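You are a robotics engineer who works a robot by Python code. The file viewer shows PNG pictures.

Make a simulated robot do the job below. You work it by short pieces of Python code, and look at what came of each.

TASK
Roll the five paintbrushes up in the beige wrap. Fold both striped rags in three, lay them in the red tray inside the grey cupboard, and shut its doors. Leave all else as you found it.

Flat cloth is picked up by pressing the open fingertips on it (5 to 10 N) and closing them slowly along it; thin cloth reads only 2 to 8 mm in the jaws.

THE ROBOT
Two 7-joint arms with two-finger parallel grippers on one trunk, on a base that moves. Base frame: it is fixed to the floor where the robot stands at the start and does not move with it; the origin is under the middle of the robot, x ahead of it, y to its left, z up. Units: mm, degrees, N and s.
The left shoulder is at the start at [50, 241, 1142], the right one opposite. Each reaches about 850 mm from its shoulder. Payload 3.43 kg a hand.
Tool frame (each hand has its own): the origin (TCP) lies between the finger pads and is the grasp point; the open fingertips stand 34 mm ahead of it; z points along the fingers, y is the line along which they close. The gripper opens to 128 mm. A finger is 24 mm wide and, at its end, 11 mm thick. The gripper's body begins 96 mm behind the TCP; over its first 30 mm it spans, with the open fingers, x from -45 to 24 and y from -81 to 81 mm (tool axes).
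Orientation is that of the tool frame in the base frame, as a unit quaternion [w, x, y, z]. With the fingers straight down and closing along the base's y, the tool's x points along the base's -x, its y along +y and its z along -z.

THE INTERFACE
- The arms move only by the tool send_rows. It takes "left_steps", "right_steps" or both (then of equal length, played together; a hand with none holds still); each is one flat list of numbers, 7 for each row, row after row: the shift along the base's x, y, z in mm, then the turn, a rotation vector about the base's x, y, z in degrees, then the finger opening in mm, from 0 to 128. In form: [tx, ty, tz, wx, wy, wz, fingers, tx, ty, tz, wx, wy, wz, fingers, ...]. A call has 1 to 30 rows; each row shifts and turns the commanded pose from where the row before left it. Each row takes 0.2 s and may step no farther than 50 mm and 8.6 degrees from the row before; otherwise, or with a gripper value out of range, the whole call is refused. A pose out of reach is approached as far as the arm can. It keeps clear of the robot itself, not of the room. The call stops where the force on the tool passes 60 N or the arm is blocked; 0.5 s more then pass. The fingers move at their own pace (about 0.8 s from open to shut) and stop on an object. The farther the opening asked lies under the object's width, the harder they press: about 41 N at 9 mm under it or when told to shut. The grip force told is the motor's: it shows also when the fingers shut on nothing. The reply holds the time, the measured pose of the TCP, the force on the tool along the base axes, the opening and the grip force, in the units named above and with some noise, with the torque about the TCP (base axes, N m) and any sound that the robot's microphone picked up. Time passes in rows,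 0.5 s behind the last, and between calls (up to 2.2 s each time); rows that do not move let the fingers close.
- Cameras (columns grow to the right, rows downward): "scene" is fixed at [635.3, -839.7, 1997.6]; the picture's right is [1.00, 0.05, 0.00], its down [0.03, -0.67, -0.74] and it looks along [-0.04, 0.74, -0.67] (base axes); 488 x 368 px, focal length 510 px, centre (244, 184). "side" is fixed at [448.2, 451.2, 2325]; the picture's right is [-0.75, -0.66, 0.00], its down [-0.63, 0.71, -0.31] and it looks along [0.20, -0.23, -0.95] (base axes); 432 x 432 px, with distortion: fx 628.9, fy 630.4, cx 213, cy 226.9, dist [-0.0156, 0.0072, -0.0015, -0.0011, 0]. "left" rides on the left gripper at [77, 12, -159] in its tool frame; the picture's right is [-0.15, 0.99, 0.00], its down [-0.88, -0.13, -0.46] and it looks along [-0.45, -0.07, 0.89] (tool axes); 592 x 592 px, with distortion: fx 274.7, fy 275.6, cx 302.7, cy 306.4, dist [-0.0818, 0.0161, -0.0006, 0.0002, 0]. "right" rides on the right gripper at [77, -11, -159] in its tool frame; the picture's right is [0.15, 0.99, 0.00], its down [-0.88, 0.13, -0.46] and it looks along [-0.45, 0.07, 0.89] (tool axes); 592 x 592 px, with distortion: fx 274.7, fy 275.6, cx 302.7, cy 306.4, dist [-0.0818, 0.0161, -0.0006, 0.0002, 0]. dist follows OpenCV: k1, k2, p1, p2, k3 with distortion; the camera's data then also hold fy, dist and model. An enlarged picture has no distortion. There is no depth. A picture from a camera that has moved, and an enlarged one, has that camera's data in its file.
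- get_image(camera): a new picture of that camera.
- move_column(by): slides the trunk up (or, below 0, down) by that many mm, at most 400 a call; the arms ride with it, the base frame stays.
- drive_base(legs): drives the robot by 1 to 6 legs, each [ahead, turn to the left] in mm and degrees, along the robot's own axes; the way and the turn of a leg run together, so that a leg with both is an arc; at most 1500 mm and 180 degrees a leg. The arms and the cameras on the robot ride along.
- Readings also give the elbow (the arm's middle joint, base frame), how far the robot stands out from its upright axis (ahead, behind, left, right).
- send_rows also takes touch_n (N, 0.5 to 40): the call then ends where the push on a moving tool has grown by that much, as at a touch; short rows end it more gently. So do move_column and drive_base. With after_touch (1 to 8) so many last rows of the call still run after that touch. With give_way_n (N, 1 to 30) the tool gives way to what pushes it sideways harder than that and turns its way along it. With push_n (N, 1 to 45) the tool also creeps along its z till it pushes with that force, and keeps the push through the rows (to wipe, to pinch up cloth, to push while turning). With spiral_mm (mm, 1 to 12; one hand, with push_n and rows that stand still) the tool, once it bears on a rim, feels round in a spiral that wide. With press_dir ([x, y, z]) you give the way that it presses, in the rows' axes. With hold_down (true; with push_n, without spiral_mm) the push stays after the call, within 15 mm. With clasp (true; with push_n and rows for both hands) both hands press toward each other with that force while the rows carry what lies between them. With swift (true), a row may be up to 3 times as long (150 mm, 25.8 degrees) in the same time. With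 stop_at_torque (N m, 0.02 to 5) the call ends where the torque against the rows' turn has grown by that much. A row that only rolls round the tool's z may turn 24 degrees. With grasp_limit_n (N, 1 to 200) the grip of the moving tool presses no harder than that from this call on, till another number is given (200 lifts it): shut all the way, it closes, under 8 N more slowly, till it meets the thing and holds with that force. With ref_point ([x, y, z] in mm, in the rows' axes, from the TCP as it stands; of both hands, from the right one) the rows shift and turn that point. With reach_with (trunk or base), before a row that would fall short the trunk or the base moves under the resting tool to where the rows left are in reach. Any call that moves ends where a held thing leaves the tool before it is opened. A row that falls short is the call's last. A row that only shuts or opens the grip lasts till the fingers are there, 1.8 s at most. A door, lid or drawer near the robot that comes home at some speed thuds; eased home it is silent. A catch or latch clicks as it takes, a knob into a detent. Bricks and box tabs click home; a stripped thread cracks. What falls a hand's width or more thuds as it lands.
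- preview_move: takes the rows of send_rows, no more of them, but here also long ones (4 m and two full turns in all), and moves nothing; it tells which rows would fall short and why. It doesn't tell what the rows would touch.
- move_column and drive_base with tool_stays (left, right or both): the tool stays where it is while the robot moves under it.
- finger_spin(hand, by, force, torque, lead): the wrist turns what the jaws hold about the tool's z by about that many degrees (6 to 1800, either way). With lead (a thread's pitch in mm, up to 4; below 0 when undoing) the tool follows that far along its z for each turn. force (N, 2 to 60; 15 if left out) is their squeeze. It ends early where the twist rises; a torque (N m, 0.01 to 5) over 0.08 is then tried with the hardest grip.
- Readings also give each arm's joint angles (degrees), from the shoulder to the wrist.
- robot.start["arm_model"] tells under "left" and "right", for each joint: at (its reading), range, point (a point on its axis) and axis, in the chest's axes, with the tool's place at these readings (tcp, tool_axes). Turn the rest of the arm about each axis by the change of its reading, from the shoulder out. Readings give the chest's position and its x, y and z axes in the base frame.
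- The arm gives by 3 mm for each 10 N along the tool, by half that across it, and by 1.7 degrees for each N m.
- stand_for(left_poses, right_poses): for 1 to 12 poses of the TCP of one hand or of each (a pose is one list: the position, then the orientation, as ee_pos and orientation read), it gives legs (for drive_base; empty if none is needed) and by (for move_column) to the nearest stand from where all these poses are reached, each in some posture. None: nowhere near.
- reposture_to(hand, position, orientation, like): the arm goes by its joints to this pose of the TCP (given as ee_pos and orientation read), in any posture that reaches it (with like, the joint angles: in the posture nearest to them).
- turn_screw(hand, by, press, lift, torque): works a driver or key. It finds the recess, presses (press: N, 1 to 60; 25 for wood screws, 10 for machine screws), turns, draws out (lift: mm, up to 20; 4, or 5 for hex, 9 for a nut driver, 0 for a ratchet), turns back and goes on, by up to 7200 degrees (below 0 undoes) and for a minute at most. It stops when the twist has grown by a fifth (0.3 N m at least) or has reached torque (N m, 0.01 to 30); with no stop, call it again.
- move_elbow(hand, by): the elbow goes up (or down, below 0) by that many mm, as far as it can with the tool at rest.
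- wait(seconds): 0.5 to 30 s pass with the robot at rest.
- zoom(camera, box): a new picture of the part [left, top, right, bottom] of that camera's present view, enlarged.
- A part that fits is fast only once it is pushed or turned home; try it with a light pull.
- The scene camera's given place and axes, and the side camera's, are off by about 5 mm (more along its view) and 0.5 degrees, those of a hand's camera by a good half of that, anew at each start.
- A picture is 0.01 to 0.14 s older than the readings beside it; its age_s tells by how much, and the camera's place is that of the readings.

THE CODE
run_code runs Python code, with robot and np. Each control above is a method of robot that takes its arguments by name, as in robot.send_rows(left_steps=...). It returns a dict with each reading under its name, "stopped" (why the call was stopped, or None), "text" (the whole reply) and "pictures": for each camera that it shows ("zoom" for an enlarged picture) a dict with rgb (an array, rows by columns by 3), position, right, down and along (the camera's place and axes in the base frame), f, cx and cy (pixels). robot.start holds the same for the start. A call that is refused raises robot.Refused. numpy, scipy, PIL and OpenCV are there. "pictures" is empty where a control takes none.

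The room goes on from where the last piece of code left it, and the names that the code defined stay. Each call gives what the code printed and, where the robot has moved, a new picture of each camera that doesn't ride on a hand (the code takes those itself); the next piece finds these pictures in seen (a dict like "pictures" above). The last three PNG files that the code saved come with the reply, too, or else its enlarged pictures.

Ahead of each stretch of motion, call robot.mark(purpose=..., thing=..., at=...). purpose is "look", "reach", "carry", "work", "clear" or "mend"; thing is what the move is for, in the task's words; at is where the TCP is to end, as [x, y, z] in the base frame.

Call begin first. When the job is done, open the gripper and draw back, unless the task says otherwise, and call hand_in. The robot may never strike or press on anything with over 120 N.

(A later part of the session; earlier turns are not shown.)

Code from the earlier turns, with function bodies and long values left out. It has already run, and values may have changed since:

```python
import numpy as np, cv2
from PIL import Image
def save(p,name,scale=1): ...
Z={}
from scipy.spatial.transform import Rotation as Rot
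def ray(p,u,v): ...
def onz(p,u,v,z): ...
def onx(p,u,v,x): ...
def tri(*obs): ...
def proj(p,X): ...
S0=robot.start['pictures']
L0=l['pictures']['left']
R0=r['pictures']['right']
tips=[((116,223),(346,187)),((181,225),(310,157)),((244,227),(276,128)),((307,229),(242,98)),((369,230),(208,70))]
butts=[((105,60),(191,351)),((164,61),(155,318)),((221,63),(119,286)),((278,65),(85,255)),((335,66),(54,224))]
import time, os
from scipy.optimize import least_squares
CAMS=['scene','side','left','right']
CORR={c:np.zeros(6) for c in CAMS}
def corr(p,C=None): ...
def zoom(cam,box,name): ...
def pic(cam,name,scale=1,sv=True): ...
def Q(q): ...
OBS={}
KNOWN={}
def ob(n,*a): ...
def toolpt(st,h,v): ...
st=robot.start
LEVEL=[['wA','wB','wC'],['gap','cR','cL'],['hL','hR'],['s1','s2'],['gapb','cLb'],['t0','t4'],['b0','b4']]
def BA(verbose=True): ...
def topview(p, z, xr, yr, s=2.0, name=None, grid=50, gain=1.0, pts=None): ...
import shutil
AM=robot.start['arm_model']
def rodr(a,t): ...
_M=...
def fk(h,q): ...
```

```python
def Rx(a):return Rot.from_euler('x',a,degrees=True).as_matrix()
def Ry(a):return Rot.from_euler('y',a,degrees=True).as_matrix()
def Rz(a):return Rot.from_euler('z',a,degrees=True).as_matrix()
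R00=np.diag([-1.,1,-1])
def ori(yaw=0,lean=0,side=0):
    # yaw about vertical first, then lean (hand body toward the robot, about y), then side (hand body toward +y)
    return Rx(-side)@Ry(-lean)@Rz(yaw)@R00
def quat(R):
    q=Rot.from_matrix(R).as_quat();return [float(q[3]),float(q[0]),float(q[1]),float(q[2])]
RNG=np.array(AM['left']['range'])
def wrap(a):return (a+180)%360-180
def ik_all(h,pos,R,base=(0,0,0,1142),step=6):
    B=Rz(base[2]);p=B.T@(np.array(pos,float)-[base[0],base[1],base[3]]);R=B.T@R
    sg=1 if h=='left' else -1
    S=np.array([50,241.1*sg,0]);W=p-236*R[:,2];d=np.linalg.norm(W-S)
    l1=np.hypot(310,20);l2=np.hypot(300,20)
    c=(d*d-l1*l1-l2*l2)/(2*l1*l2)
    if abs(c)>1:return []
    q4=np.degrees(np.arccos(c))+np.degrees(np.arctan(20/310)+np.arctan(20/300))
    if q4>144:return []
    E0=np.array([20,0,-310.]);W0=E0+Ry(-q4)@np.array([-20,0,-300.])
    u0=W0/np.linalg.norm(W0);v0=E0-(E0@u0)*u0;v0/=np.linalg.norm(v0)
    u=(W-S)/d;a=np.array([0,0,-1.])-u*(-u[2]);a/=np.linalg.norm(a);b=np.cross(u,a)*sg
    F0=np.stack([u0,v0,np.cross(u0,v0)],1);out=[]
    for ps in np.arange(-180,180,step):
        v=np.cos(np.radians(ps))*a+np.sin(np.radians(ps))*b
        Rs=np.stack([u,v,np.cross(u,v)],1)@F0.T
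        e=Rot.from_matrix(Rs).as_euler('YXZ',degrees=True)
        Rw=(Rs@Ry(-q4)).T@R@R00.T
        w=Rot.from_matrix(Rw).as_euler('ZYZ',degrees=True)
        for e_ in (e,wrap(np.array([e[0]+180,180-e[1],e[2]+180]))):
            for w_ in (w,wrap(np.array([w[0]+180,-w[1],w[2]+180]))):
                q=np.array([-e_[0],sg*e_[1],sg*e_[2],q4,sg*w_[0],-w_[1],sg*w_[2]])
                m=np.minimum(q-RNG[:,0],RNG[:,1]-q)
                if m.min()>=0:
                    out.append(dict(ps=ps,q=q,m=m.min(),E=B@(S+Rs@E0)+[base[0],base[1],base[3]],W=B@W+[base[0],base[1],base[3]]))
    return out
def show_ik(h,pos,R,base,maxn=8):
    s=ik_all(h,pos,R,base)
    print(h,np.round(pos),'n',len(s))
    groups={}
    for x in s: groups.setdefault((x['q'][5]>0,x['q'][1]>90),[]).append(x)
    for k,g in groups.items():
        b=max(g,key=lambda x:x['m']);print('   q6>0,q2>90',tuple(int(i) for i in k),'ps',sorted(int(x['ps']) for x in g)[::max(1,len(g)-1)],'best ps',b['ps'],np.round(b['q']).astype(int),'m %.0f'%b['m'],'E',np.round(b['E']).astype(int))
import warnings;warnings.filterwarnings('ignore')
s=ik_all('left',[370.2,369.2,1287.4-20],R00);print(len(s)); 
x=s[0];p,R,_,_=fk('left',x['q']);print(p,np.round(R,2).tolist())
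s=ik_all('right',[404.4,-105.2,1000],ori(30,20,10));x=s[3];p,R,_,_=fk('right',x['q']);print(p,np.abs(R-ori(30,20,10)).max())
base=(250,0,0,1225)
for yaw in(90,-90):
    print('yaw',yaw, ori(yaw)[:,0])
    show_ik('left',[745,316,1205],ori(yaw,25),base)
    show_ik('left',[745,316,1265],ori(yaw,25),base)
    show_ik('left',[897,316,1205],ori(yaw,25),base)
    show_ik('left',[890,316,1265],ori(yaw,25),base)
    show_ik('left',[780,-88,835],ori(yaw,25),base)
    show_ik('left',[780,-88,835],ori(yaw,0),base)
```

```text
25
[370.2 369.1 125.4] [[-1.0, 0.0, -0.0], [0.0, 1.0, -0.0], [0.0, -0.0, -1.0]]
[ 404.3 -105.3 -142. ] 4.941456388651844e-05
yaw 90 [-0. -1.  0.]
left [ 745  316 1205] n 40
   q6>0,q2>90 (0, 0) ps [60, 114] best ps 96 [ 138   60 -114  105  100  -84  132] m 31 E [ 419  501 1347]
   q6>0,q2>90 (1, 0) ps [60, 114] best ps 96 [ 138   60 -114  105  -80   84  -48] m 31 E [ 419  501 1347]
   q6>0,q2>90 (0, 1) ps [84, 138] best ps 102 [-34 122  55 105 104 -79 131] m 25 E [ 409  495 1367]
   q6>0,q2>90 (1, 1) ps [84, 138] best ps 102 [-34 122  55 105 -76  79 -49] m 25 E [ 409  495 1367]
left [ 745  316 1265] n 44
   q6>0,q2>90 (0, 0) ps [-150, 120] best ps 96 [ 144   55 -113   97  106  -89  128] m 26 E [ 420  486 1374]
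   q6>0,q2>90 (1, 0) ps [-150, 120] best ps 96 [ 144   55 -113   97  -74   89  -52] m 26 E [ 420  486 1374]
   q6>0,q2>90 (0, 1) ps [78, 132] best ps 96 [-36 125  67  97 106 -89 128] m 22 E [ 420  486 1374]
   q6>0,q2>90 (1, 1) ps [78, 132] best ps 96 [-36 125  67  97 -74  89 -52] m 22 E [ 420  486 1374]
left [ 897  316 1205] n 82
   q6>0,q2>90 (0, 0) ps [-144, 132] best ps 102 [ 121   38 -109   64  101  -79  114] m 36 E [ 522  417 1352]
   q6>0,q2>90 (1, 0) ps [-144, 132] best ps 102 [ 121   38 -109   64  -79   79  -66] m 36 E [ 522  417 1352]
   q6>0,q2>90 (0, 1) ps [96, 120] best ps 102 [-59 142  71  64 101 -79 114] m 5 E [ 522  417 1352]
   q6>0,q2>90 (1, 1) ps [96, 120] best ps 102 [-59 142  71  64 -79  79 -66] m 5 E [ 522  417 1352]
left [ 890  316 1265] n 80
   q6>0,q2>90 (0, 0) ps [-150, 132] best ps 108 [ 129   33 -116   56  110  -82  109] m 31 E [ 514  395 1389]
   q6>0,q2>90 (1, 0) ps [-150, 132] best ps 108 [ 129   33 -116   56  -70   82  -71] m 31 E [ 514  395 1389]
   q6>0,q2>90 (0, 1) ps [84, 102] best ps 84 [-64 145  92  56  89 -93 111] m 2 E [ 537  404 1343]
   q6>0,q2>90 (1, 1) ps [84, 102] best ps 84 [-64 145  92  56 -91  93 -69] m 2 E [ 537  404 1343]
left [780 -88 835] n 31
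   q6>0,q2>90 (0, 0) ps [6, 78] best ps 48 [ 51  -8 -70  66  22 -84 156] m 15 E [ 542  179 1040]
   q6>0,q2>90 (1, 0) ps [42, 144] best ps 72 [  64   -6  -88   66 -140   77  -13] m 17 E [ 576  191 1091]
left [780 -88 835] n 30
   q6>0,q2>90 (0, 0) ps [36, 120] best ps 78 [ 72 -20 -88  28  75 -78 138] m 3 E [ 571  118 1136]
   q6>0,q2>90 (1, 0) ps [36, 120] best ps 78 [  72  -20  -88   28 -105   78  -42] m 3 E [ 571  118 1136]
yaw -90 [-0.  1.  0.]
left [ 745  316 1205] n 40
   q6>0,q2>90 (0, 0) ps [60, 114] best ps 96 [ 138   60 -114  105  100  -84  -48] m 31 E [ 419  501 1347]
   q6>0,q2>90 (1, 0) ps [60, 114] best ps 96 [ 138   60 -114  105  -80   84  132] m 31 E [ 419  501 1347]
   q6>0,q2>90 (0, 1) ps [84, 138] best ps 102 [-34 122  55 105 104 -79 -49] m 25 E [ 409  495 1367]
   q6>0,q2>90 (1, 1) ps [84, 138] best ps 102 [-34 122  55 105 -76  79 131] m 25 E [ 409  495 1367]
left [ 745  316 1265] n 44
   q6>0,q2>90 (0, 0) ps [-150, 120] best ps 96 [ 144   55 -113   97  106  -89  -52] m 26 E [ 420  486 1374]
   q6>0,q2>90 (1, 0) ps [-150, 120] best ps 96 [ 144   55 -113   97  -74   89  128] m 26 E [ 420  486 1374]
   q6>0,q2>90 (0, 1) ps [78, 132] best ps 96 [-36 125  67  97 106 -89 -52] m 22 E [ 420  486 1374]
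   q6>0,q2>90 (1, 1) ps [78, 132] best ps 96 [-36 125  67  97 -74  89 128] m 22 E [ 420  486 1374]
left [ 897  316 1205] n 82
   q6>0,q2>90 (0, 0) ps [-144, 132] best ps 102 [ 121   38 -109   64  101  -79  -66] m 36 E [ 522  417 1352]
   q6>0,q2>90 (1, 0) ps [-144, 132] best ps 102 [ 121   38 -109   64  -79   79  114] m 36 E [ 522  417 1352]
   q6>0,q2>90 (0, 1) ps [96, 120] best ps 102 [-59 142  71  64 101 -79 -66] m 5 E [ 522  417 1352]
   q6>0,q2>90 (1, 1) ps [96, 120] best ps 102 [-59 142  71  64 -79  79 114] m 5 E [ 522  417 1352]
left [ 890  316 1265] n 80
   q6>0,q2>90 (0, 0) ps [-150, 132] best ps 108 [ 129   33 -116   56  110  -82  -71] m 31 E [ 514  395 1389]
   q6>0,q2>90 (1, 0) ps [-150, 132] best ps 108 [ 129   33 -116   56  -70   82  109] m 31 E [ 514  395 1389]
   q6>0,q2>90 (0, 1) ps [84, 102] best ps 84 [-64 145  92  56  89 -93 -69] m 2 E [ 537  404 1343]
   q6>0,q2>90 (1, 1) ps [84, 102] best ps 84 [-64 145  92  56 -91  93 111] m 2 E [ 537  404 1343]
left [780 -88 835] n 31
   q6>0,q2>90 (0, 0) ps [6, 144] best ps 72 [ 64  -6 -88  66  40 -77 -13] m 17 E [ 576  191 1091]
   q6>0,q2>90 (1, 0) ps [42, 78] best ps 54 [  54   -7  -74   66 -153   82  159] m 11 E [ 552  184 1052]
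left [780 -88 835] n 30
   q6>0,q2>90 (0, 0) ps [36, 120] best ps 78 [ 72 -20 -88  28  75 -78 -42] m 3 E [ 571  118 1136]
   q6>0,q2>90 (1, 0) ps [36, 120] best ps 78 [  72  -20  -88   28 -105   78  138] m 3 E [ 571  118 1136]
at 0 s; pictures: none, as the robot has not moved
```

```python
src=r'''
import numpy as np, cv2
from scipy.linalg import cho_factor, cho_solve
class Sim:
    def __init__(s,L=292,N=20,r=1.2,Lb=20,mu_t=0.5,mu_c=0.5,mu_f=1.2,mu_b=0.6,bx=(70,84,98,112,126),R=6.5,mb=1e-5,nf=4):
        s.N=N;s.h=L/N;s.r=r;s.R=R;s.nf=nf;n=N+1;s.n=n
        s.P=np.zeros((n+5+nf,2));s.P[:n,0]=np.arange(n)*s.h;s.P[:n,1]=r
        s.P[n:n+5,0]=bx;s.P[n:n+5,1]=2*r+R;s.P[n+5:]=[[-300-50*i,300] for i in range(nf)]
        s.x=np.r_[s.P.ravel(),np.zeros(5)];s.nd=len(s.x);s.v=np.zeros(s.nd)
        lam=5.3e-8;s.m=np.r_[np.full(2*n,lam*s.h),np.full(10,mb),np.full(2*nf,1e-5),np.full(5,mb*R*R/2)]
        s.g=np.zeros(s.nd);s.g[1:2*(n+5):2]=-9810
        s.kb=lam*9810*Lb**3/s.h;s.ks=4.;s.kc=8.;s.kf=0.6
        s.mu=dict(t=mu_t,c=mu_c,f=mu_f,b=mu_b)
        s.ft=s.P[n+5:].copy();s.fo=[np.array([[-4,1.5],[4,1.5],[4,100],[-4,100]],float) for i in range(nf)]
        s.pin={};s.dt=0.01;s.fr=None
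        # points: (body idx, radius, kind) ; segs: (i,j,radius,kind)
        pi=list(range(n+5))+[n+5+f for f in range(nf) for _ in range(2)]
        s.pi=np.array(pi);s.pk=np.array([0]*n+[1]*5+[2]*(2*nf));s.pr=np.array([r]*n+[R]*5+[1.5]*(2*nf))
        si=list(range(N))+list(range(n,n+5))+[n+5+f for f in range(nf) for _ in range(3)]
        sj=list(range(1,n))+list(range(n,n+5))+[n+5+f for f in range(nf) for _ in range(3)]
        s.si=np.array(si);s.sj=np.array(sj);s.sk=np.array([0]*N+[1]*5+[2]*(3*nf));s.sr=np.array([r]*N+[R]*5+[1.5]*(3*nf))
        pk,sk=s.pk[:,None],s.sk[None];PI,SI,SJ=s.pi[:,None],s.si[None],s.sj[None]
        s.ok=((pk==0)&(sk==0)&(PI!=SI)&(PI!=SJ))|((pk==1)&(sk==0))|((pk==1)&(sk==1)&(PI<SI))|((pk<2)&(sk==2))|((pk==2)&(sk==0))
        s.MU=np.where((pk==2)|(sk==2),mu_f,np.where((pk==1)|(sk==1),mu_b,mu_c))*np.ones(s.ok.shape)
        s.offs();s.po0,s.sa0,s.sb0=s.po,s.sa,s.sb
    def offs(s):
        n=s.n;z=np.zeros((n+5,2));s.po=np.r_[z,np.concatenate([f[:2] for f in s.fo])]
        z=np.zeros((s.N+5,2));s.sa=np.r_[z,np.concatenate([f[[3,0,1]] for f in s.fo])];s.sb=np.r_[z,np.concatenate([f[[0,1,2]] for f in s.fo])]
    def geo(s,x,I,J):
        P=x[:-5].reshape(-1,2);p=P[s.pi[I]]+s.po[I];a=P[s.si[J]]+s.sa[J];b=P[s.sj[J]]+s.sb[J]
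        e=b-a;t=np.clip(((p-a)*e).sum(-1)/((e*e).sum(-1)+1e-9),0,1);d=p-a-t[...,None]*e;D=np.sqrt((d*d).sum(-1))+1e-9
        return D-s.pr[I]-s.sr[J],d/D[...,None],t
    def jac(s,I,J,u,t):
        K=len(I);A=np.zeros((K,s.nd));k=np.arange(K)
        for c in(0,1):
            A[k,2*s.pi[I]+c]+=u[:,c];A[k,2*s.si[J]+c]-=(1-t)*u[:,c];A[k,2*s.sj[J]+c]-=t*u[:,c]
        return A
    def step(s):
        n=s.n;N=s.N;dt=s.dt;x0=s.x;xt=x0+dt*s.v*0.9+dt*dt*s.g;M=s.m/dt/dt
        old=(s.po,s.sa,s.sb)
        I,J=np.nonzero(s.ok);gap,nr,t=s.geo(x0,I,J);k=gap<3;I,J,gap,nr,t=I[k],J[k],gap[k],nr[k],t[k]
        c=gap<0;tg=np.stack([nr[c,1],-nr[c,0]],1);T=s.jac(I[c],J[c],tg,t[c]);kk=np.arange(c.sum())
        m=s.pk[I[c]]==1;T[kk[m],s.nd-5+s.pi[I[c]][m]-n]+=s.R
        m=s.sk[J[c]]==1;T[kk[m],s.nd-5+s.si[J[c]][m]-n]+=s.R
        F=-gap[c]*s.kc*s.MU[I[c],J[c]]
        s.offs();tc=t[c][:,None]
        u0=(((s.po-old[0])[I[c]]-(1-tc)*(s.sa-old[1])[J[c]]-tc*(s.sb-old[2])[J[c]])*tg).sum(1)
        rr=s.pr[:n+5];gz=x0[1:2*(n+5):2]-rr;w=np.nonzero(gz<0)[0];T2=np.zeros((len(w),s.nd));T2[np.arange(len(w)),2*w]=1
        m=w>=n;T2[np.nonzero(m)[0],s.nd-5+w[m]-n]=s.R
        T=np.r_[T,T2];F=np.r_[F,-gz[w]*s.kc*s.mu['t']];u0=np.r_[u0,np.zeros(len(w))];eps=0.004
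        kd=np.zeros(s.nd);xd=np.zeros(s.nd);kd[2*(n+5):-5]=s.kf;xd[2*(n+5):-5]=s.ft.ravel()
        for i,p in s.pin.items():kd[2*i:2*i+2]=0.3;xd[2*i:2*i+2]=p
        ar=np.arange(N)
        def ev(x,der):
            P=x[:2*n].reshape(-1,2);e=P[1:]-P[:-1];l=np.sqrt((e*e).sum(1));st=l-s.h
            an=np.arctan2(e[:,1],e[:,0]);th=(np.diff(an)+np.pi)%(2*np.pi)-np.pi
            gap,nr,t=s.geo(x,I,J);c=gap<0;gz=np.minimum(x[1:2*(n+5):2]-rr,0);u=T@(x-x0)+u0;su=np.sqrt(u*u+eps*eps)
            E=.5*(M*(x-xt)**2).sum()+.5*s.ks*(st@st)+.5*s.kb*(th@th)+.5*s.kc*((gap[c]**2).sum()+gz@gz)+F@su+.5*(kd*(x-xd)**2).sum()
            if not der:return E
            d=e/l[:,None];A=np.zeros((N,s.nd));B=np.zeros((N,s.nd))
            A[ar,2*ar]=-d[:,0];A[ar,2*ar+1]=-d[:,1];A[ar,2*ar+2]=d[:,0];A[ar,2*ar+3]=d[:,1]
            B[ar,2*ar]=d[:,1]/l;B[ar,2*ar+1]=-d[:,0]/l;B[ar,2*ar+2]=-d[:,1]/l;B[ar,2*ar+3]=d[:,0]/l
            C=B[1:]-B[:-1];Jc=s.jac(I[c],J[c],nr[c],t[c])
            G=M*(x-xt)+kd*(x-xd)+s.ks*(st@A)+s.kb*(th@C)+s.kc*(gap[c]@Jc)+(F*u/su)@T;G[1:2*(n+5):2]+=s.kc*gz
            dg=M+kd;dg[1:2*(n+5):2]+=s.kc*(gz<0)
            W=np.r_[A*s.ks**.5,B*np.sqrt(s.ks*np.maximum(st,0)*l)[:,None],C*s.kb**.5,Jc*s.kc**.5,T*np.sqrt(F/su)[:,None]]
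            H=W.T@W;H[np.diag_indices(s.nd)]+=dg
            return E,G,H
        x=x0+np.clip(dt*s.v*0.9,-1,1)
        for it in range(14):
            E,G,H=ev(x,True);d=-np.linalg.solve(H,G);mx=np.abs(d[:-5]).max();a=min(1,0.8/(mx+1e-9))
            for _ in range(8):
                if ev(x+a*d,False)<=E:break
                a*=.4
            x=x+a*d
            if mx<0.002:break
        s.v=(x-x0)/dt;s.x=x
    def hand(s,k,c,th,w,dep=0,thick=11):
        # c: point midway between the fingertips, th: lean forward (deg), w: opening
        a=np.radians(th);up=np.array([np.sin(a),np.cos(a)]);fw=np.array([np.cos(a),-np.sin(a)]);c=np.array(c,float)-dep*up
        for j,sg in enumerate((-1,1)):
            s.ft[2*k+j]=c+sg*fw*(w/2+thick/2);t=thick/2-1.5
            s.fo[2*k+j]=np.array([-t*fw+1.5*up,t*fw+1.5*up,t*fw+100*up,-t*fw+100*up])
    def tele(s,k):
        n=s.n;s.x[2*(n+5+2*k):2*(n+7+2*k)]=s.ft[2*k:2*k+2].ravel();s.v[2*(n+5+2*k):2*(n+7+2*k)]=0;s.offs()
    def away(s,k): s.hand(k,(-400-200*k,400),0,50);s.tele(k)
    def discs(s):return s.x[2*s.n:2*s.n+10].reshape(-1,2)
    def cloth(s):return s.x[:2*s.n].reshape(-1,2)
    def wind(s):
        c=s.discs().mean(0);d=s.cloth()-c;a=np.unwrap(np.arctan2(d[:,1],d[:,0]));return np.degrees(a[-1]-a.min())
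    def draw(s,txt='',cx=None,sc=1.8,W=250,H=130):
        im=np.full((H,W,3),255,np.uint8);cx=s.discs().mean(0)[0] if cx is None else cx
        f=lambda p:(int(16*((p[0]-cx)*sc+W/2)),int(16*(H-6-p[1]*sc)))
        cv2.line(im,(0,H-6),(W,H-6),(0,0,0),1);cv2.line(im,(0,0),(0,H),(0,0,0),1)
        for p in s.discs():cv2.circle(im,f(p),int(16*s.R*sc),(200,60,60),-1,cv2.LINE_AA,4)
        P=s.x[:-5].reshape(-1,2)
        for k in range(s.nf):cv2.polylines(im,[np.array([f(P[s.n+5+k]+o) for o in s.fo[k]])],True,(120,0,200) if k<2 else (0,150,150),3,cv2.LINE_AA,4)
        cv2.polylines(im,[np.array([f(p) for p in s.cloth()])],False,(150,120,20),2,cv2.LINE_AA,4);cv2.circle(im,f(s.cloth()[0]),48,(0,0,255),-1,8,4)
        cv2.putText(im,'%s w%.0f x%.0f'%(txt,s.wind(),cx),(3,12),0,.4,(0,0,0),1);return im
def mv(s,k,way,speed=0.6,**kw):
    for a,b in zip(way[:-1],way[1:]):
        a=np.array(a,float);b=np.array(b,float);d=b-a;n=int(max(np.hypot(*d[:2])/speed,abs(d[2])/1.2/speed/1.5,abs(d[3])/speed/1.2,3))
        for i in range(n):
            q=a+d*(i+1)/n;s.hand(k,q[:2],q[2],q[3],**kw);s.step()
def pinmv(s,i,way,speed=1.0):
    for a,b in zip(way[:-1],way[1:]):
        a=np.array(a,float);b=np.array(b,float);n=int(np.linalg.norm(b-a)/speed)+1
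        for j in range(n):s.pin[i]=a+(b-a)*(j+1)/n;s.step()
def rest(s,n=20):
    for i in range(n):s.step()
def sheet(rows):
    W=max(len(r) for r in rows);return np.vstack([np.hstack(r+[np.full_like(r[0],255)]*(W-len(r))) for r in rows])
'''
open('sim2d.py','w').write(src)
import importlib,sys,copy
sys.path.insert(0,'.')
import sim2d;importlib.reload(sim2d)
from sim2d import Sim,mv,pinmv,rest,sheet
t0=time.time();rows=[];BASE={}
for Lb,N in((12,24),(25,16)):
    s=Sim(Lb=Lb,N=N,bx=(60,76,92,108,124));rest(s,10);row=[s.draw()]
    pinmv(s,0,[(0,1),(15,40),(60,62)]);row.append(s.draw())
    pinmv(s,0,[(60,62),(120,55),(160,30)]);row.append(s.draw())
    pinmv(s,0,[(160,30),(170,8)]);row.append(s.draw());s.pin={};rest(s);row.append(s.draw());rows.append(row);BASE[Lb]=s
print(time.time()-t0);Image.fromarray(sheet(rows)).save('sim.png')
```

```text
1.0358831882476807
at 0 s; pictures: sim.png
```

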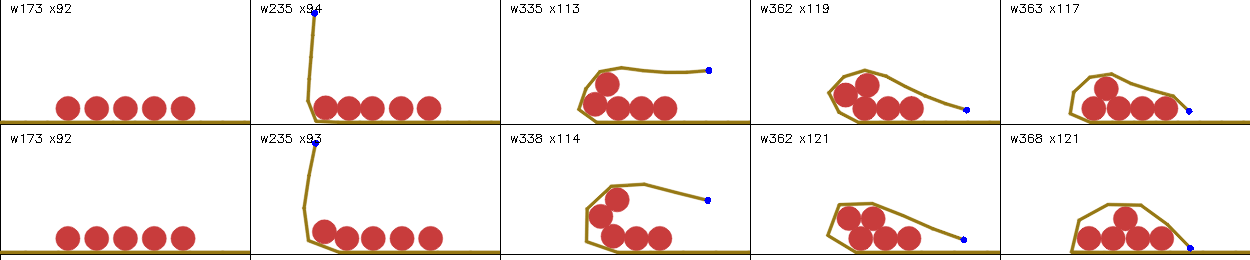

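```python
def prep(Lb=20,N=20,b0=60,sp=16,ex=170,**kw):
    s=Sim(Lb=Lb,N=N,bx=b0+sp*np.arange(5),**kw);rest(s,10)
    pinmv(s,0,[(0,1),(15,b0*.65),(b0,b0+2),((b0+ex)/2+5,55),(ex-10,30),(ex,8)]);s.pin={};rest(s);return s
def extent(s):
    c=s.cloth();d=s.discs();m=c[:,1]>7
    return min(c[m,0].min(),d[:,0].min()-6.5),d[:,0].max()+6.5,max(c[:,1].max(),d[:,1].max()+6.5)
def zlow(th,w,cl=3.5):
    a=np.radians(abs(th));return cl+(w/2+11)*np.sin(a)
def cstroke(s,row,th0=0,th1=60,w=36,k=0,wo=None,adv=1.0):
    a,b,h=extent(s);cx=(a+b)/2+2;wo=wo or (b-a)+22
    s.hand(k,(cx,70),0,wo);s.tele(k)
    mv(s,k,[(cx,70,0,wo),(cx,40,0,wo)],2);mv(s,k,[(cx,40,0,wo),(cx,3.5,0,wo),(cx,3.5,0,w)]);row.append(s.draw('grip'))
    way=[]
    for th in np.linspace(0,th1,7):
        t=np.radians(th);way.append((cx+(w/2+11)*(1-np.cos(t))*adv,zlow(th,w),th,w))
    mv(s,k,way);row.append(s.draw('turn'))
    x,z=way[-1][:2];t=np.radians(th1)
    return x,z
def rel(s,row,x,z,th,w,k=0,dw=14):
    t=np.radians(th)
    mv(s,k,[(x,z,th,w),(x+dw/2*np.cos(t)+8,zlow(th,w+dw),th,w+dw),(x+60,z+35,th,w+dw)]);s.away(k);rest(s);row.append(s.draw('rel'))
rows=[]
for Lb,N,ex in((12,24,170),(25,16,170),(12,24,195),(25,16,195)):
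    s=prep(Lb,N,ex=ex);row=[s.draw()]
    for i in range(3):
        w=34+5*i
        x,z=cstroke(s,row,w=w);rel(s,row,x,z,60,w)
    rows+= [row[:5],row[5:]]
Image.fromarray(sheet(rows)).save('sim.png')
```

```text
at 0 s; pictures: sim.png
```

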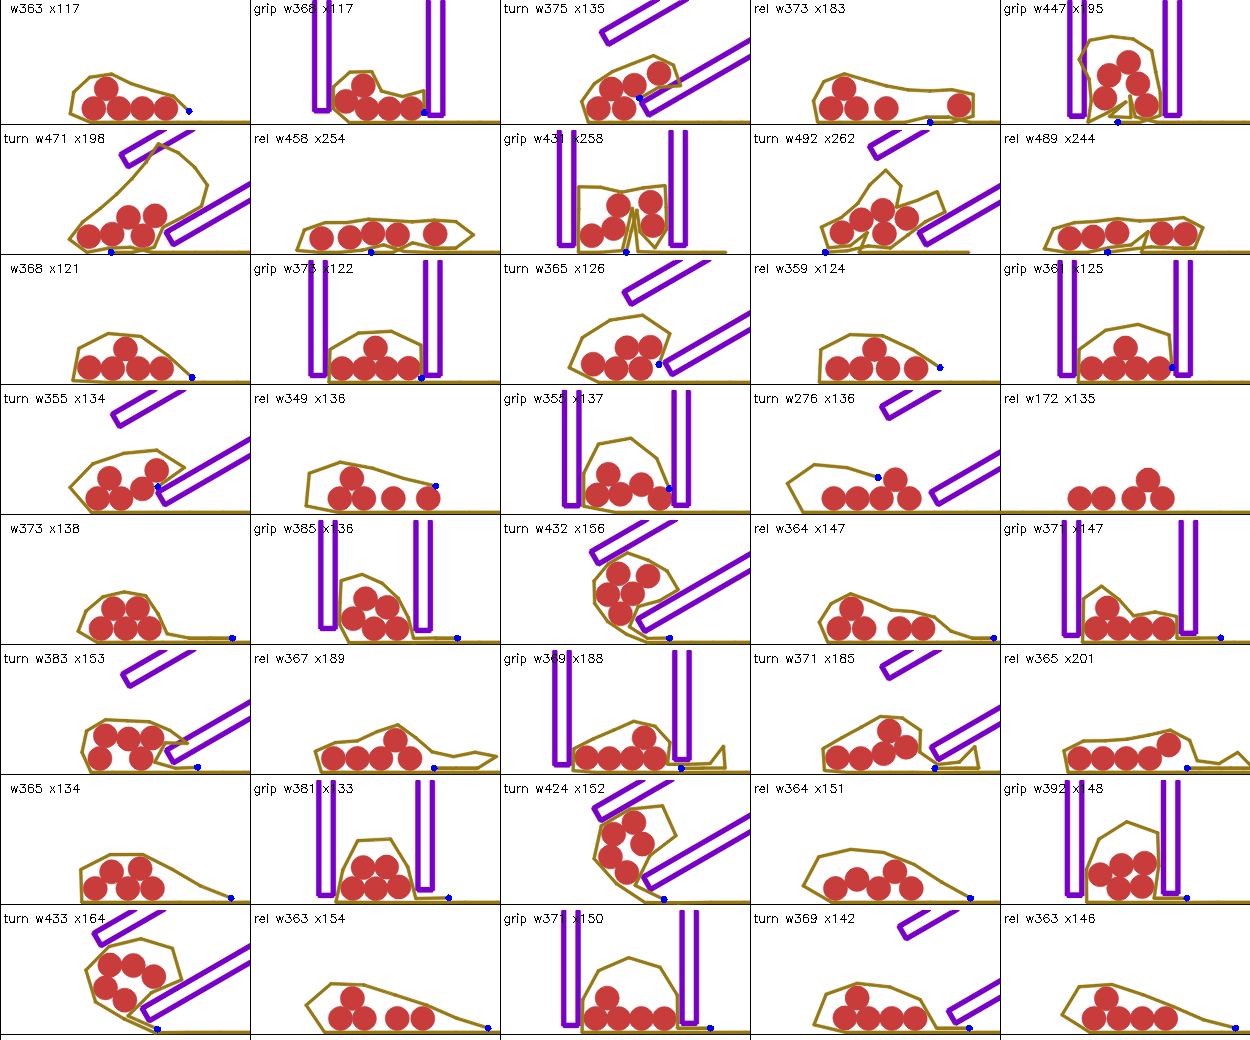

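```python
def bmv(s,k,x0,x1,F=2.0,thick=24,th=0,speed=0.6,zmin=12):
    # one finger (rear finger of hand k) presses with force F and moves along x
    n=s.n;idx=2*(n+5+2*k)+1
    def put(x,z):
        s.hand(k,(0,0),th,0,thick=thick);s.ft[2*k]=(x,z);s.ft[2*k+1]=(x,500)
    z=s.cloth()[:,1].max()+4;put(x0,z);s.tele(k)
    for i in range(60):
        z=max(z-1,s.x[idx]-F/s.kf,zmin);put(x0,z);s.step()
    for x in np.arange(x0,x1,speed):
        z=max(np.clip(s.x[idx]-F/s.kf,z-.7,z+.7),zmin);put(x,z);s.step()
    def up():
        zz=z
        for i in range(25):zz+=1;put(x1,zz);s.step()
        s.away(k);rest(s)
    return up
def pinf(s,k,x):
    s.hand(k,(0,0),0,0);s.ft[2*k]=(x,50);s.ft[2*k+1]=(x,500);s.tele(k)
    for z in np.arange(50,2,-1.):s.ft[2*k]=(x,z);s.step()
def unpin(s,k):
    for i in range(40):s.ft[2*k]+=(.5,1);s.step()
    s.away(k)
rows=[]
for Lb,N,ex,pin in((12,24,170,0),(25,16,170,0),(12,24,200,1),(25,16,200,1)):
    s=prep(Lb,N,ex=ex);row=[s.draw()]
    for i in range(4):
        d=np.sort(s.discs()[:,0])
        if pin and i==0: pinf(s,1,s.cloth()[0,0]-3)
        up=bmv(s,0,d[0]+5,d[0]+(45 if pin and i==0 else 85));row.append(s.draw('push'))
        if pin and i==0: unpin(s,1)
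        up();row.append(s.draw('up'))
    rows+= [row[:5],row[5:]]
Image.fromarray(sheet(rows)).save('sim.png')
```

```text
at 0 s; pictures: sim.png
```

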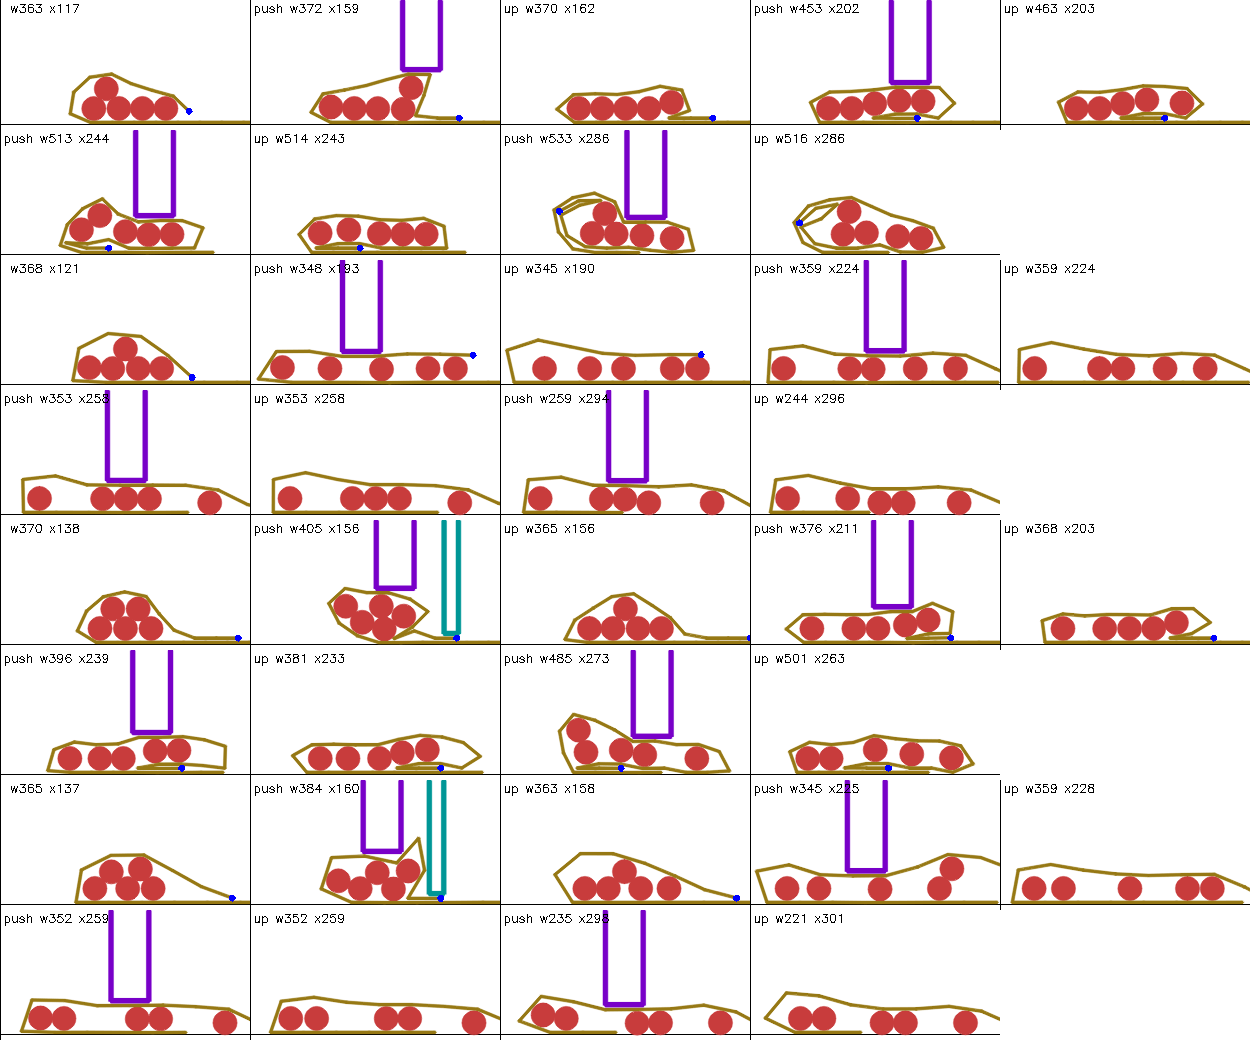

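```python
def fv(th):
    a=np.radians(th);return np.array([np.sin(a),np.cos(a)]),np.array([np.cos(a),-np.sin(a)])
def gripf(s,k,c,th,w0,F=5,wmin=24):
    n=s.n;w=w0;up,fw=fv(th)
    while w>wmin:
        w-=0.6;s.hand(k,c,th,w);s.step()
        P=s.x[:-5].reshape(-1,2);wa=(P[n+6+2*k]-P[n+5+2*k])@fw-11
        if (wa-w)/2*s.kf>F:break
    return w,wa
def turn(s,k,c,th0,th1,w,wa,dep):
    # rotate about bundle centre (dep behind fingertip), keeping lower tip clear of table, advancing
    up,fw=fv(th0);ctr=np.array(c)+dep*up;way=[]
    for th in np.linspace(th0,th1,11):
        up,fw=fv(th);x=ctr[0]+np.radians(th-th0)*RADV
        z=max(ctr[1],zlow(th,wa)+dep*up[1]) 
        way.append((x-dep*up[0],z-dep*up[1],th,w))
    mv(s,k,way);return way[-1]
def hoh(s,row,th0=-25,th1=60,ns=3,first=0,F=4):
    a,b,h=extent(s);cx=(a+b)/2+2;wo=b-a+22;k=0
    s.hand(k,(cx,50),0,wo);s.tele(k);mv(s,k,[(cx,50,0,wo),(cx,3.5,0,wo)])
    w,wa=gripf(s,k,(cx,3.5),0,wo,F,wmin=20);row.append(s.draw('grip'))
    last=turn(s,k,(cx,3.5),0,th1,w,wa,17);row.append(s.draw('turn'))
    for i in range(ns):
        k2=1-k;up,fw=fv(last[2]);ctr=np.array(last[:2])+17*up;up,fw=fv(th0);wo=64
        c=ctr-17*up
        lo=c[1]-zlow(th0,wo)
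        if lo<0:c=c-lo/up[1]*up
        s.hand(k2,c+50*up,th0,wo);s.tele(k2);mv(s,k2,[(*(c+50*up),th0,wo),(*c,th0,wo)],1)
        c2=ctr-17*up;lo=c2[1]-zlow(th0,40)
        if lo<0:c2=c2-lo/up[1]*up
        mv(s,k2,[(*c,th0,wo),(*c2,th0,44)]);w,wa2=gripf(s,k2,c2,th0,44,F,wmin=20);row.append(s.draw('grip2'))
        x,z,th,w1=last;up1,_=fv(th);wr=wa+10
        mv(s,k,[last,(x+5,zlow(th,wr),th,wr),(x+5+45*up1[0],zlow(th,wr)+45*up1[1]-6,th,wr)]);s.away(k);rest(s,5)
        k=k2;wa=wa2;last=turn(s,k,c2,th0,th1,w,wa,17);row.append(s.draw('turn'))
    rel(s,row,last[0],last[1],th1,wa,k)
RADV=19;rows=[];t0=time.time()
for Lb,N,ex in((12,24,185),(25,16,185),(12,16,200),(25,24,200)):
    s=prep(Lb,N,ex=ex);row=[s.draw()];hoh(s,row)
    rows+= [row[:5],row[5:]]
Image.fromarray(sheet(rows)).save('sim.png');print(time.time()-t0)
```

```text
10.731085538864136
at 0 s; pictures: sim.png
```

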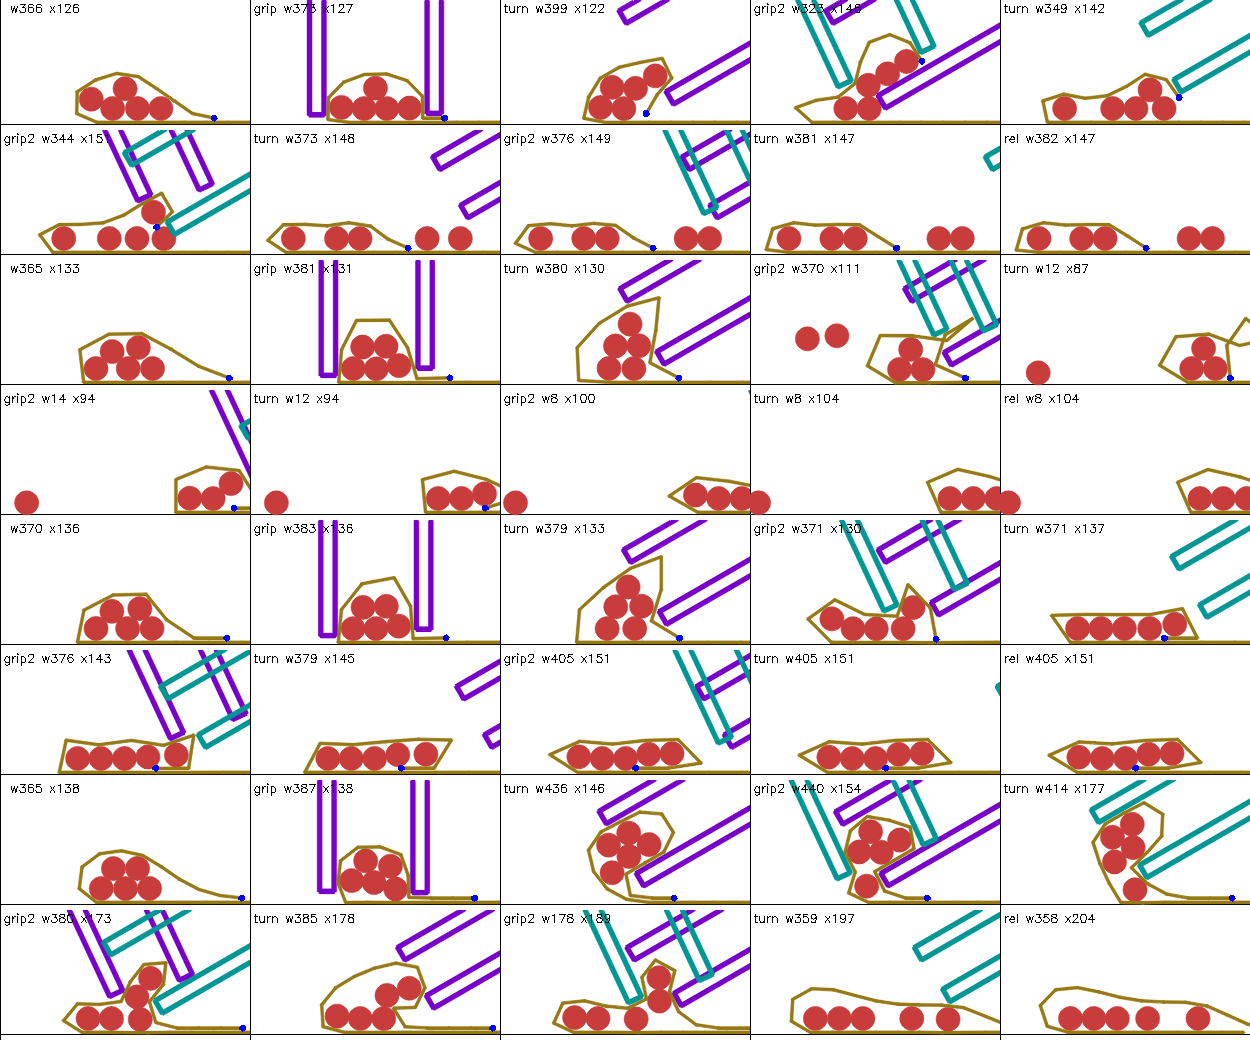

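```python
def letter(Lb,N,b0=70,sp=16,ex=165,ex2=None,ns=2,**kw):
    s=Sim(Lb=Lb,N=N,bx=b0+sp*np.arange(5),**kw);rest(s,10)
    pinmv(s,0,[(0,1),(15,b0*.65),(b0,b0+2),((b0+ex)/2+5,55),(ex-10,35),(ex,15)]);s.pin={};rest(s);row=[s.draw()]
    xf=s.discs()[:,0].max()+6;Lt=292-xf
    pinmv(s,N,[(292,1),(292-Lt*.2,Lt*.45),(xf+10,Lt*.75),(xf-Lt*.5,Lt*.6)]);row.append(s.draw())
    ex2=ex2 or xf-Lt+5
    pinmv(s,N,[(xf-Lt*.5,Lt*.6),(ex2+10,35),(ex2+10,10)]);s.pin={};rest(s);row.append(s.draw())
    for i in range(ns):
        d=np.sort(s.discs()[:,0]);up=bmv(s,0,d[0]+3,d[0]+70);row.append(s.draw('push'));up();row.append(s.draw('up'))
    return s,row
def windall(s):
    out=[]
    for c in s.discs():
        d=s.cloth()-c;a=np.unwrap(np.arctan2(d[:,1],d[:,0]));out.append(int(np.degrees(a[-1]-a[0])))
    return out
rows=[]
for Lb,N,ex in((12,24,170),(25,16,170),(12,16,185),(18,12,185),(35,24,185)):
    s,row=letter(Lb,N,ex=ex,ns=3);rows+=[row[:5],row[5:]];print(windall(s))
Image.fromarray(sheet(rows)).save('sim.png')
```

```text
[374, 378, 385, 401, 448]
[590, 389, 400, 425, 523]
[384, 395, 425, 568, 674]
[499, 362, 365, 371, 401]
[170, 163, 173, 172, 171]
at 0 s; pictures: sim.png
```

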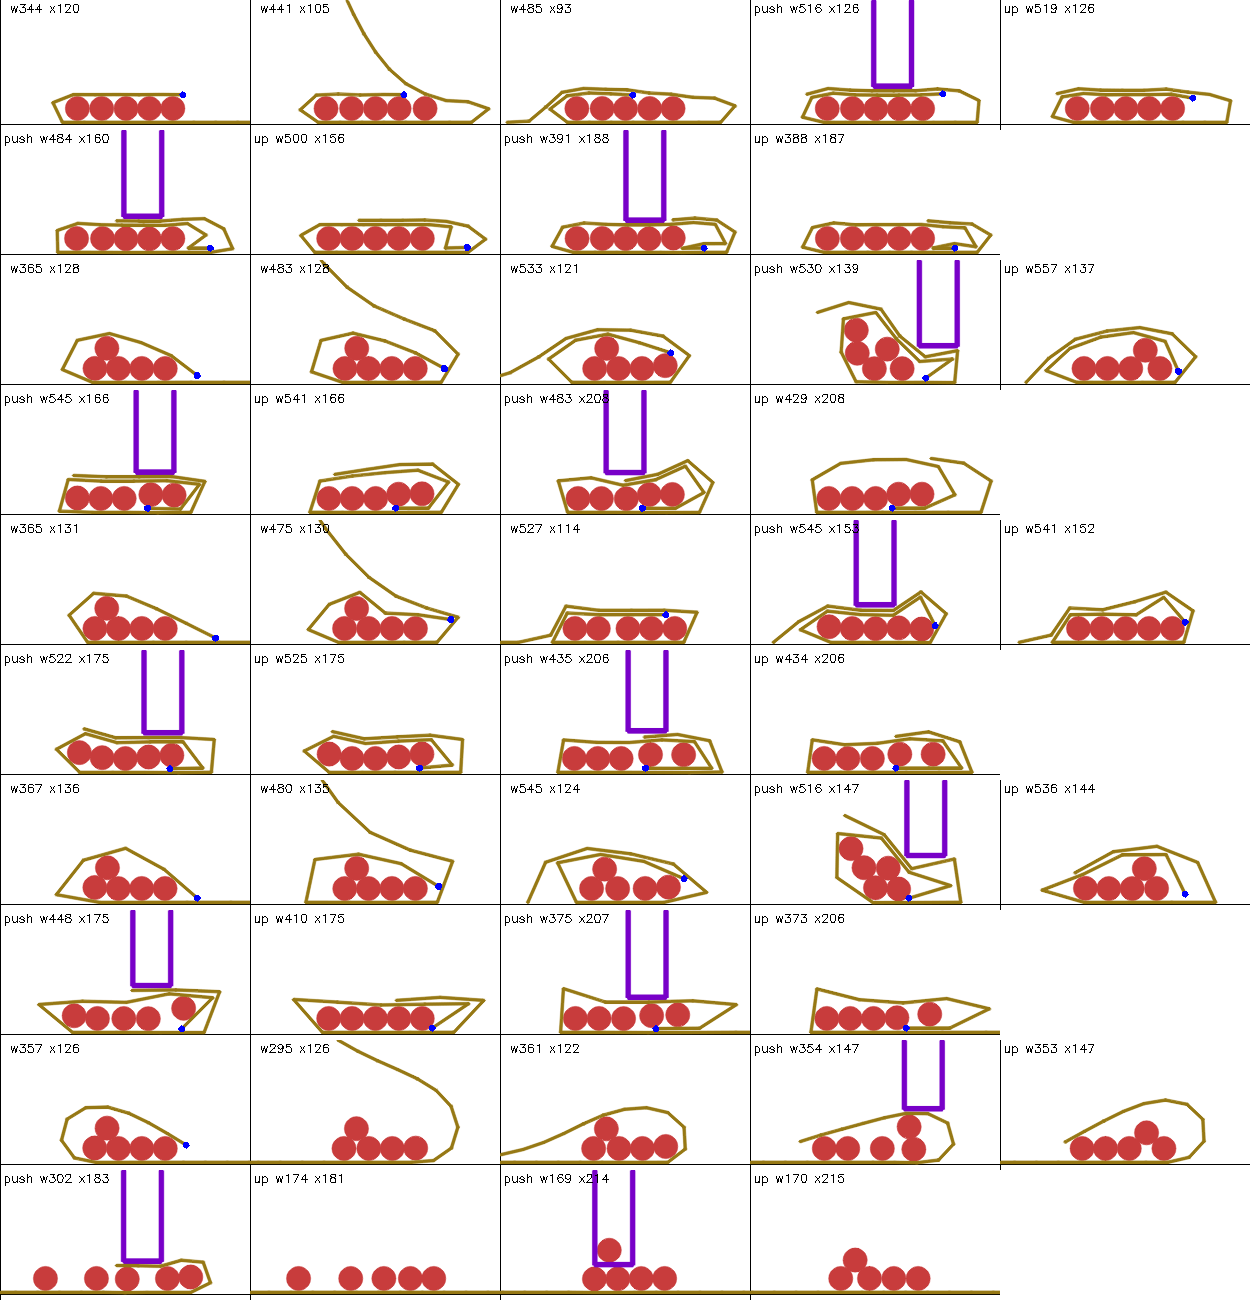

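```python
def best(h,pos,R,base,br=lambda q:q[5]<0 and q[1]<90):
    s=[x for x in ik_all(h,pos,R,base) if br(x['q'])]
    if not s:return None
    return max(s,key=lambda x:x['m'])
def marg(h,pos,R,base):
    b=best(h,pos,R,base);return -1 if b is None else int(b['m'])
for base in [(250,0,0,1142),(250,-60,0,1142),(250,-60,0,1200),(270,-60,0,1180),(250,-55,-12,1180),(230,-60,0,1142)]:
    print(base,'shelf',[marg('left',[x,316,z],ori(-90,25),base) for x,z in((733,1205),(720,1265),(895,1205),(870,1265))],
      'place',[marg('left',[x,-95,836],ori(-90,0),base) for x in(630,690)],
      'L',[marg('left',[x,-18,z],ori(-90,l),base) for x,z,l in((600,834,0),(720,860,-20),(835,834,0),(835,834,10),(700,950,10),(560,860,30))],
      'R',[marg('right',[x,-158,z],ori(90,l),base) for x,z,l in((600,834,0),(720,860,-20),(835,834,0),(835,834,10),(700,950,10),(560,860,30))])
zoom('scene',[290,92,350,152],'a');zoom('side',[90,210,180,310],'b');zoom('side',[35,170,135,270],'c')
```

```text
(250, 0, 0, 1142) shelf [22, 17, 30, 24] place [19, 17] L [33, 20, 12, 21, 32, 16] R [19, 29, 37, 42, 31, -1]
(250, -60, 0, 1142) shelf [20, 15, 27, 22] place [30, 28] L [30, 29, 25, 32, 37, 6] R [24, 30, 34, 41, 35, -1]
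(250, -60, 0, 1200) shelf [24, 17, 33, 28] place [30, 28] L [34, 28, 23, 31, 39, 10] R [27, 32, 33, 40, 35, 3]
(270, -60, 0, 1180) shelf [20, 15, 31, 26] place [30, 29] L [28, 31, 28, 34, 36, 6] R [22, 32, 37, 42, 30, -1]
(250, -55, -12, 1180) shelf [8, 6, 26, 21] place [38, 39] L [22, 34, 41, 43, 29, 2] R [36, 18, -1, 20, 37, 8]
(230, -60, 0, 1142) shelf [22, 16, 27, 13] place [30, 27] L [34, 26, 20, 29, 37, 8] R [28, 28, 31, 38, 38, 0]
at 0 s; pictures: a.png, b.png, c.png
```

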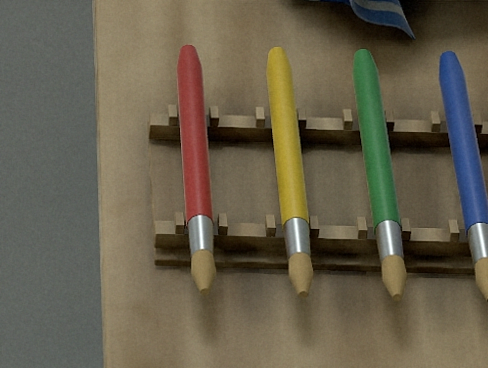

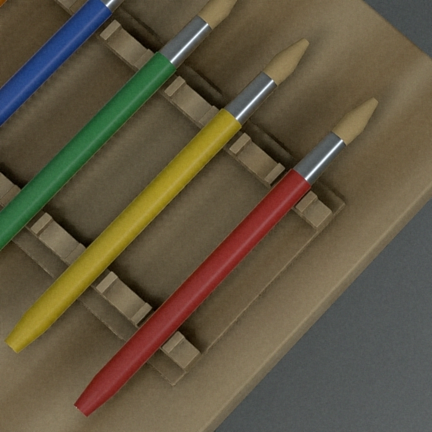

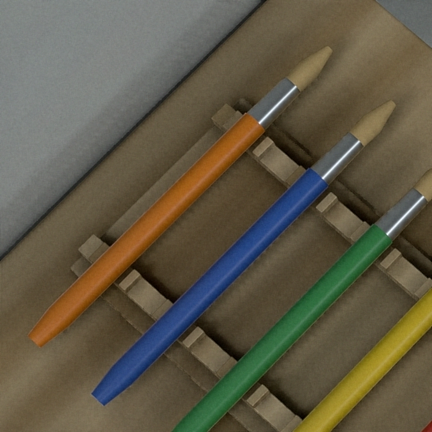

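```python
def T(*a): return tri(*[(corr(Z[k] if isinstance(k,str) else k),u,v) for k,u,v in a])
def OZ(k,u,v,z): return np.round(onz(corr(Z[k] if isinstance(k,str) else k),u,v,z),1)
print('plate corner',T(('a',156,261),('b',346,203)))
print('rail1 top corner',T(('a',155,234),('b',333,212)))
print('rail2 top corner',T(('a',150,126),('b',199,352)))
print('ferrule',T(('a',200,219),('b',300,178)))
print('dia',OZ('a',183,170,1180),OZ('a',209,170,1180))
print('dia',OZ('b',213,252,1180),OZ('b',233,272,1180))
print('butt',T(('a',188,47),('b',82,408)),'tip',T(('a',203,291),('b',376,100)))
```

```text
plate corner (array([ 727.4,  271.4, 1162.3]), [0.2, 0.2])
rail1 top corner (array([ 726.7,  279.5, 1171. ]), [0.1, 0.1])
rail2 top corner (array([ 727.1,  363.5, 1170.5]), [0.1, 0.1])
ferrule (array([ 745.7,  279.2, 1180.1]), [0.0, 0.0])
dia [ 739.6  315.9 1180. ] [ 751.2  316.4 1180. ]
dia [ 751.   328.4 1180. ] [ 738.4  329.1 1180. ]
butt (array([ 745.4,  414.8, 1180.4]), [0.1, 0.1]) tip (array([ 745.4,  230.4, 1177.9]), [0.2, 0.2])
at 0 s; pictures: none, as the robot has not moved
```

```python
ST=dict(robot.start)
def upd(r,show=True):
    global ST
    ST.update({k:v for k,v in r.items() if k!='pictures'})
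    if r.get('stopped'): print('STOPPED:',r['stopped'])
    if show: brief(r)
    return r
def brief(r=None):
    for h in('left','right'):
        print(h,ST[h+'_ee_pos'],'F',ST[h+'_wrist_force'],'w',ST[h+'_width'],'g',ST[h+'_grip_force'],'q',np.round(ST[h+'_joint angles']).astype(int).tolist(),'E',ST[h+'_elbow'])
    print('base',ST['robot x, y, heading'],'chest',ST['chest position'],'t',ST['t'])
    if r is not None:
        keys=set(k for k in r)
        for ln in r['text'].split('\n'):
            if ln.split(':')[0] not in keys and ln.strip(): print('  |',ln)
def base_now():
    b=ST['robot x, y, heading'];return (b[0],b[1],b[2],ST['chest position'][2])
robot.mark(purpose='reach',thing='paintbrushes',at=[620,320,1342])
r=upd(robot.drive_base(legs=[[128,-22],[128,22]]));print(r['text'])
r=upd(robot.move_column(by=55))
```

```text
left [618.7, 324.2, 1287.6] F [-1.3, 0.9, 0.3] w 127.8 g 0.0 q [-11, 141, 35, 73, 138, -115, 16] E [359.0, 380.0, 1383.0]
right [555.7, -50.9, 1339.1] F [1.1, 1.0, -0.5] w 127.8 g 0.1 q [159, 2, -109, 57, -22, 115, -120] E [418.0, -277.0, 1430.0]
base [252.2, -46.9, 0.5] chest [251.1, -48.1, 1141.7] t 3.0
t: 3.0
left_ee_pos: [618.7, 324.2, 1287.6]
left_orientation: [-0.001, -0.005, 1.0, -0.001]
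left_wrist_force: [-1.3, 0.9, 0.3]
left_moment: [-0.27, -0.17, 0.18]
left_width: 127.8
left_grip_force: 0.0
left_joint angles: [-10.6, 141.0, 35.3, 72.7, 137.6, -115.2, 15.6]
left_elbow: [359.0, 380.0, 1383.0]
right_ee_pos: [555.7, -50.9, 1339.1]
right_orientation: [0.001, -0.004, 1.0, 0.003]
right_wrist_force: [1.1, 1.0, -0.5]
right_moment: [-0.27, 0.16, 0.06]
right_width: 127.8
right_grip_force: 0.1
right_joint angles: [159.4, 1.5, -109.1, 57.3, -22.1, 115.1, -120.1]
right_elbow: [418.0, -277.0, 1430.0]
trunk travel left (down, up): [-313.0, 88.0]
robot x, y, heading: [252.2, -46.9, 0.5]
stands out: [420.0, 280.0, 500.0, 300.0]
chest position: [251.1, -48.1, 1141.7]
chest axes: [[1.0, 0.0082, -0.0003], [-0.0082, 1.0, -0.0002], [0.0003, 0.0002, 1.0]]
left [619.1, 324.3, 1342.0] F [-2.5, 1.5, 0.0] w 127.8 g 0.1 q [-11, 141, 35, 73, 138, -115, 16] E [359.0, 380.0, 1438.0]
right [556.1, -50.9, 1393.9] F [1.2, -0.1, -0.3] w 127.8 g 0.2 q [159, 2, -109, 57, -22, 115, -120] E [419.0, -278.0, 1485.0]
base [252.6, -46.9, 0.5] chest [251.4, -48.2, 1196.9] t 4.3
at 4 s; pictures: scene, side
```

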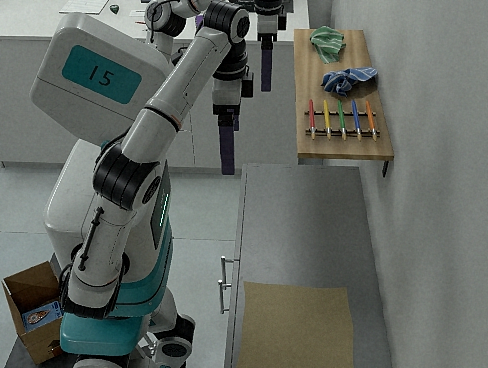

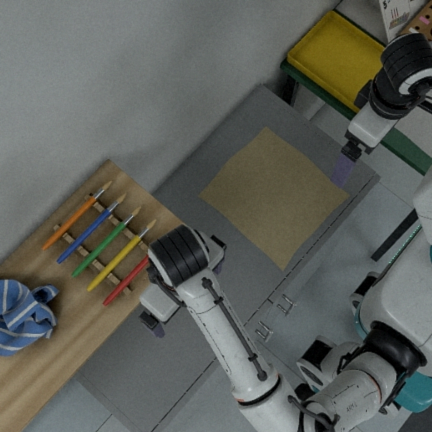

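```python
pic('left','l1');pic('right','r1');zoom('scene',[205,25,305,185],'a')
B=base_now()
show_ik('left',[718,318,1262],ori(-90,20),B)
show_ik('right',[540,-300,1000],ori(90,0),B)
show_ik('right',[560,-300,1050],ori(90,10),B)
```

```text
left [ 718  318 1262] n 46
   q6>0,q2>90 (0, 0) ps [-156, 114] best ps 96 [ 153   56 -123   90  113  -95  -62] m 17 E [ 392  442 1361]
   q6>0,q2>90 (1, 0) ps [-156, 114] best ps 96 [ 153   56 -123   90  -67   95  118] m 17 E [ 392  442 1361]
   q6>0,q2>90 (0, 1) ps [72, 132] best ps 96 [-27 124  57  90 113 -95 -62] m 20 E [ 392  442 1361]
   q6>0,q2>90 (1, 1) ps [72, 132] best ps 96 [-27 124  57  90 -67  95 118] m 20 E [ 392  442 1361]
right [ 540 -300 1000] n 34
   q6>0,q2>90 (0, 0) ps [72, 114] best ps 72 [  58   65  -44  142   94 -110  -18] m 2 E [ 435 -562 1133]
   q6>0,q2>90 (1, 0) ps [72, 114] best ps 72 [ 58  65 -44 142 -86 110 162] m 2 E [ 435 -562 1133]
   q6>0,q2>90 (0, 1) ps [96, 144] best ps 96 [-62 109  70 142 101 -87 -21] m 2 E [ 415 -573 1248]
   q6>0,q2>90 (1, 1) ps [96, 144] best ps 96 [-62 109  70 142 -79  87 159] m 2 E [ 415 -573 1248]
right [ 560 -300 1050] n 34
   q6>0,q2>90 (0, 0) ps [72, 108] best ps 72 [  70   66  -45  143   97 -110  -16] m 1 E [ 441 -565 1163]
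   q6>0,q2>90 (1, 0) ps [72, 108] best ps 72 [ 70  66 -45 143 -83 110 164] m 1 E [ 441 -565 1163]
   q6>0,q2>90 (0, 1) ps [90, 144] best ps 90 [-64 107  85 143 101 -93 -19] m 1 E [ 408 -577 1245]
   q6>0,q2>90 (1, 1) ps [90, 144] best ps 90 [-64 107  85 143 -79  93 161] m 1 E [ 408 -577 1245]
at 4 s; pictures: l1.png, r1.png, a.png
```

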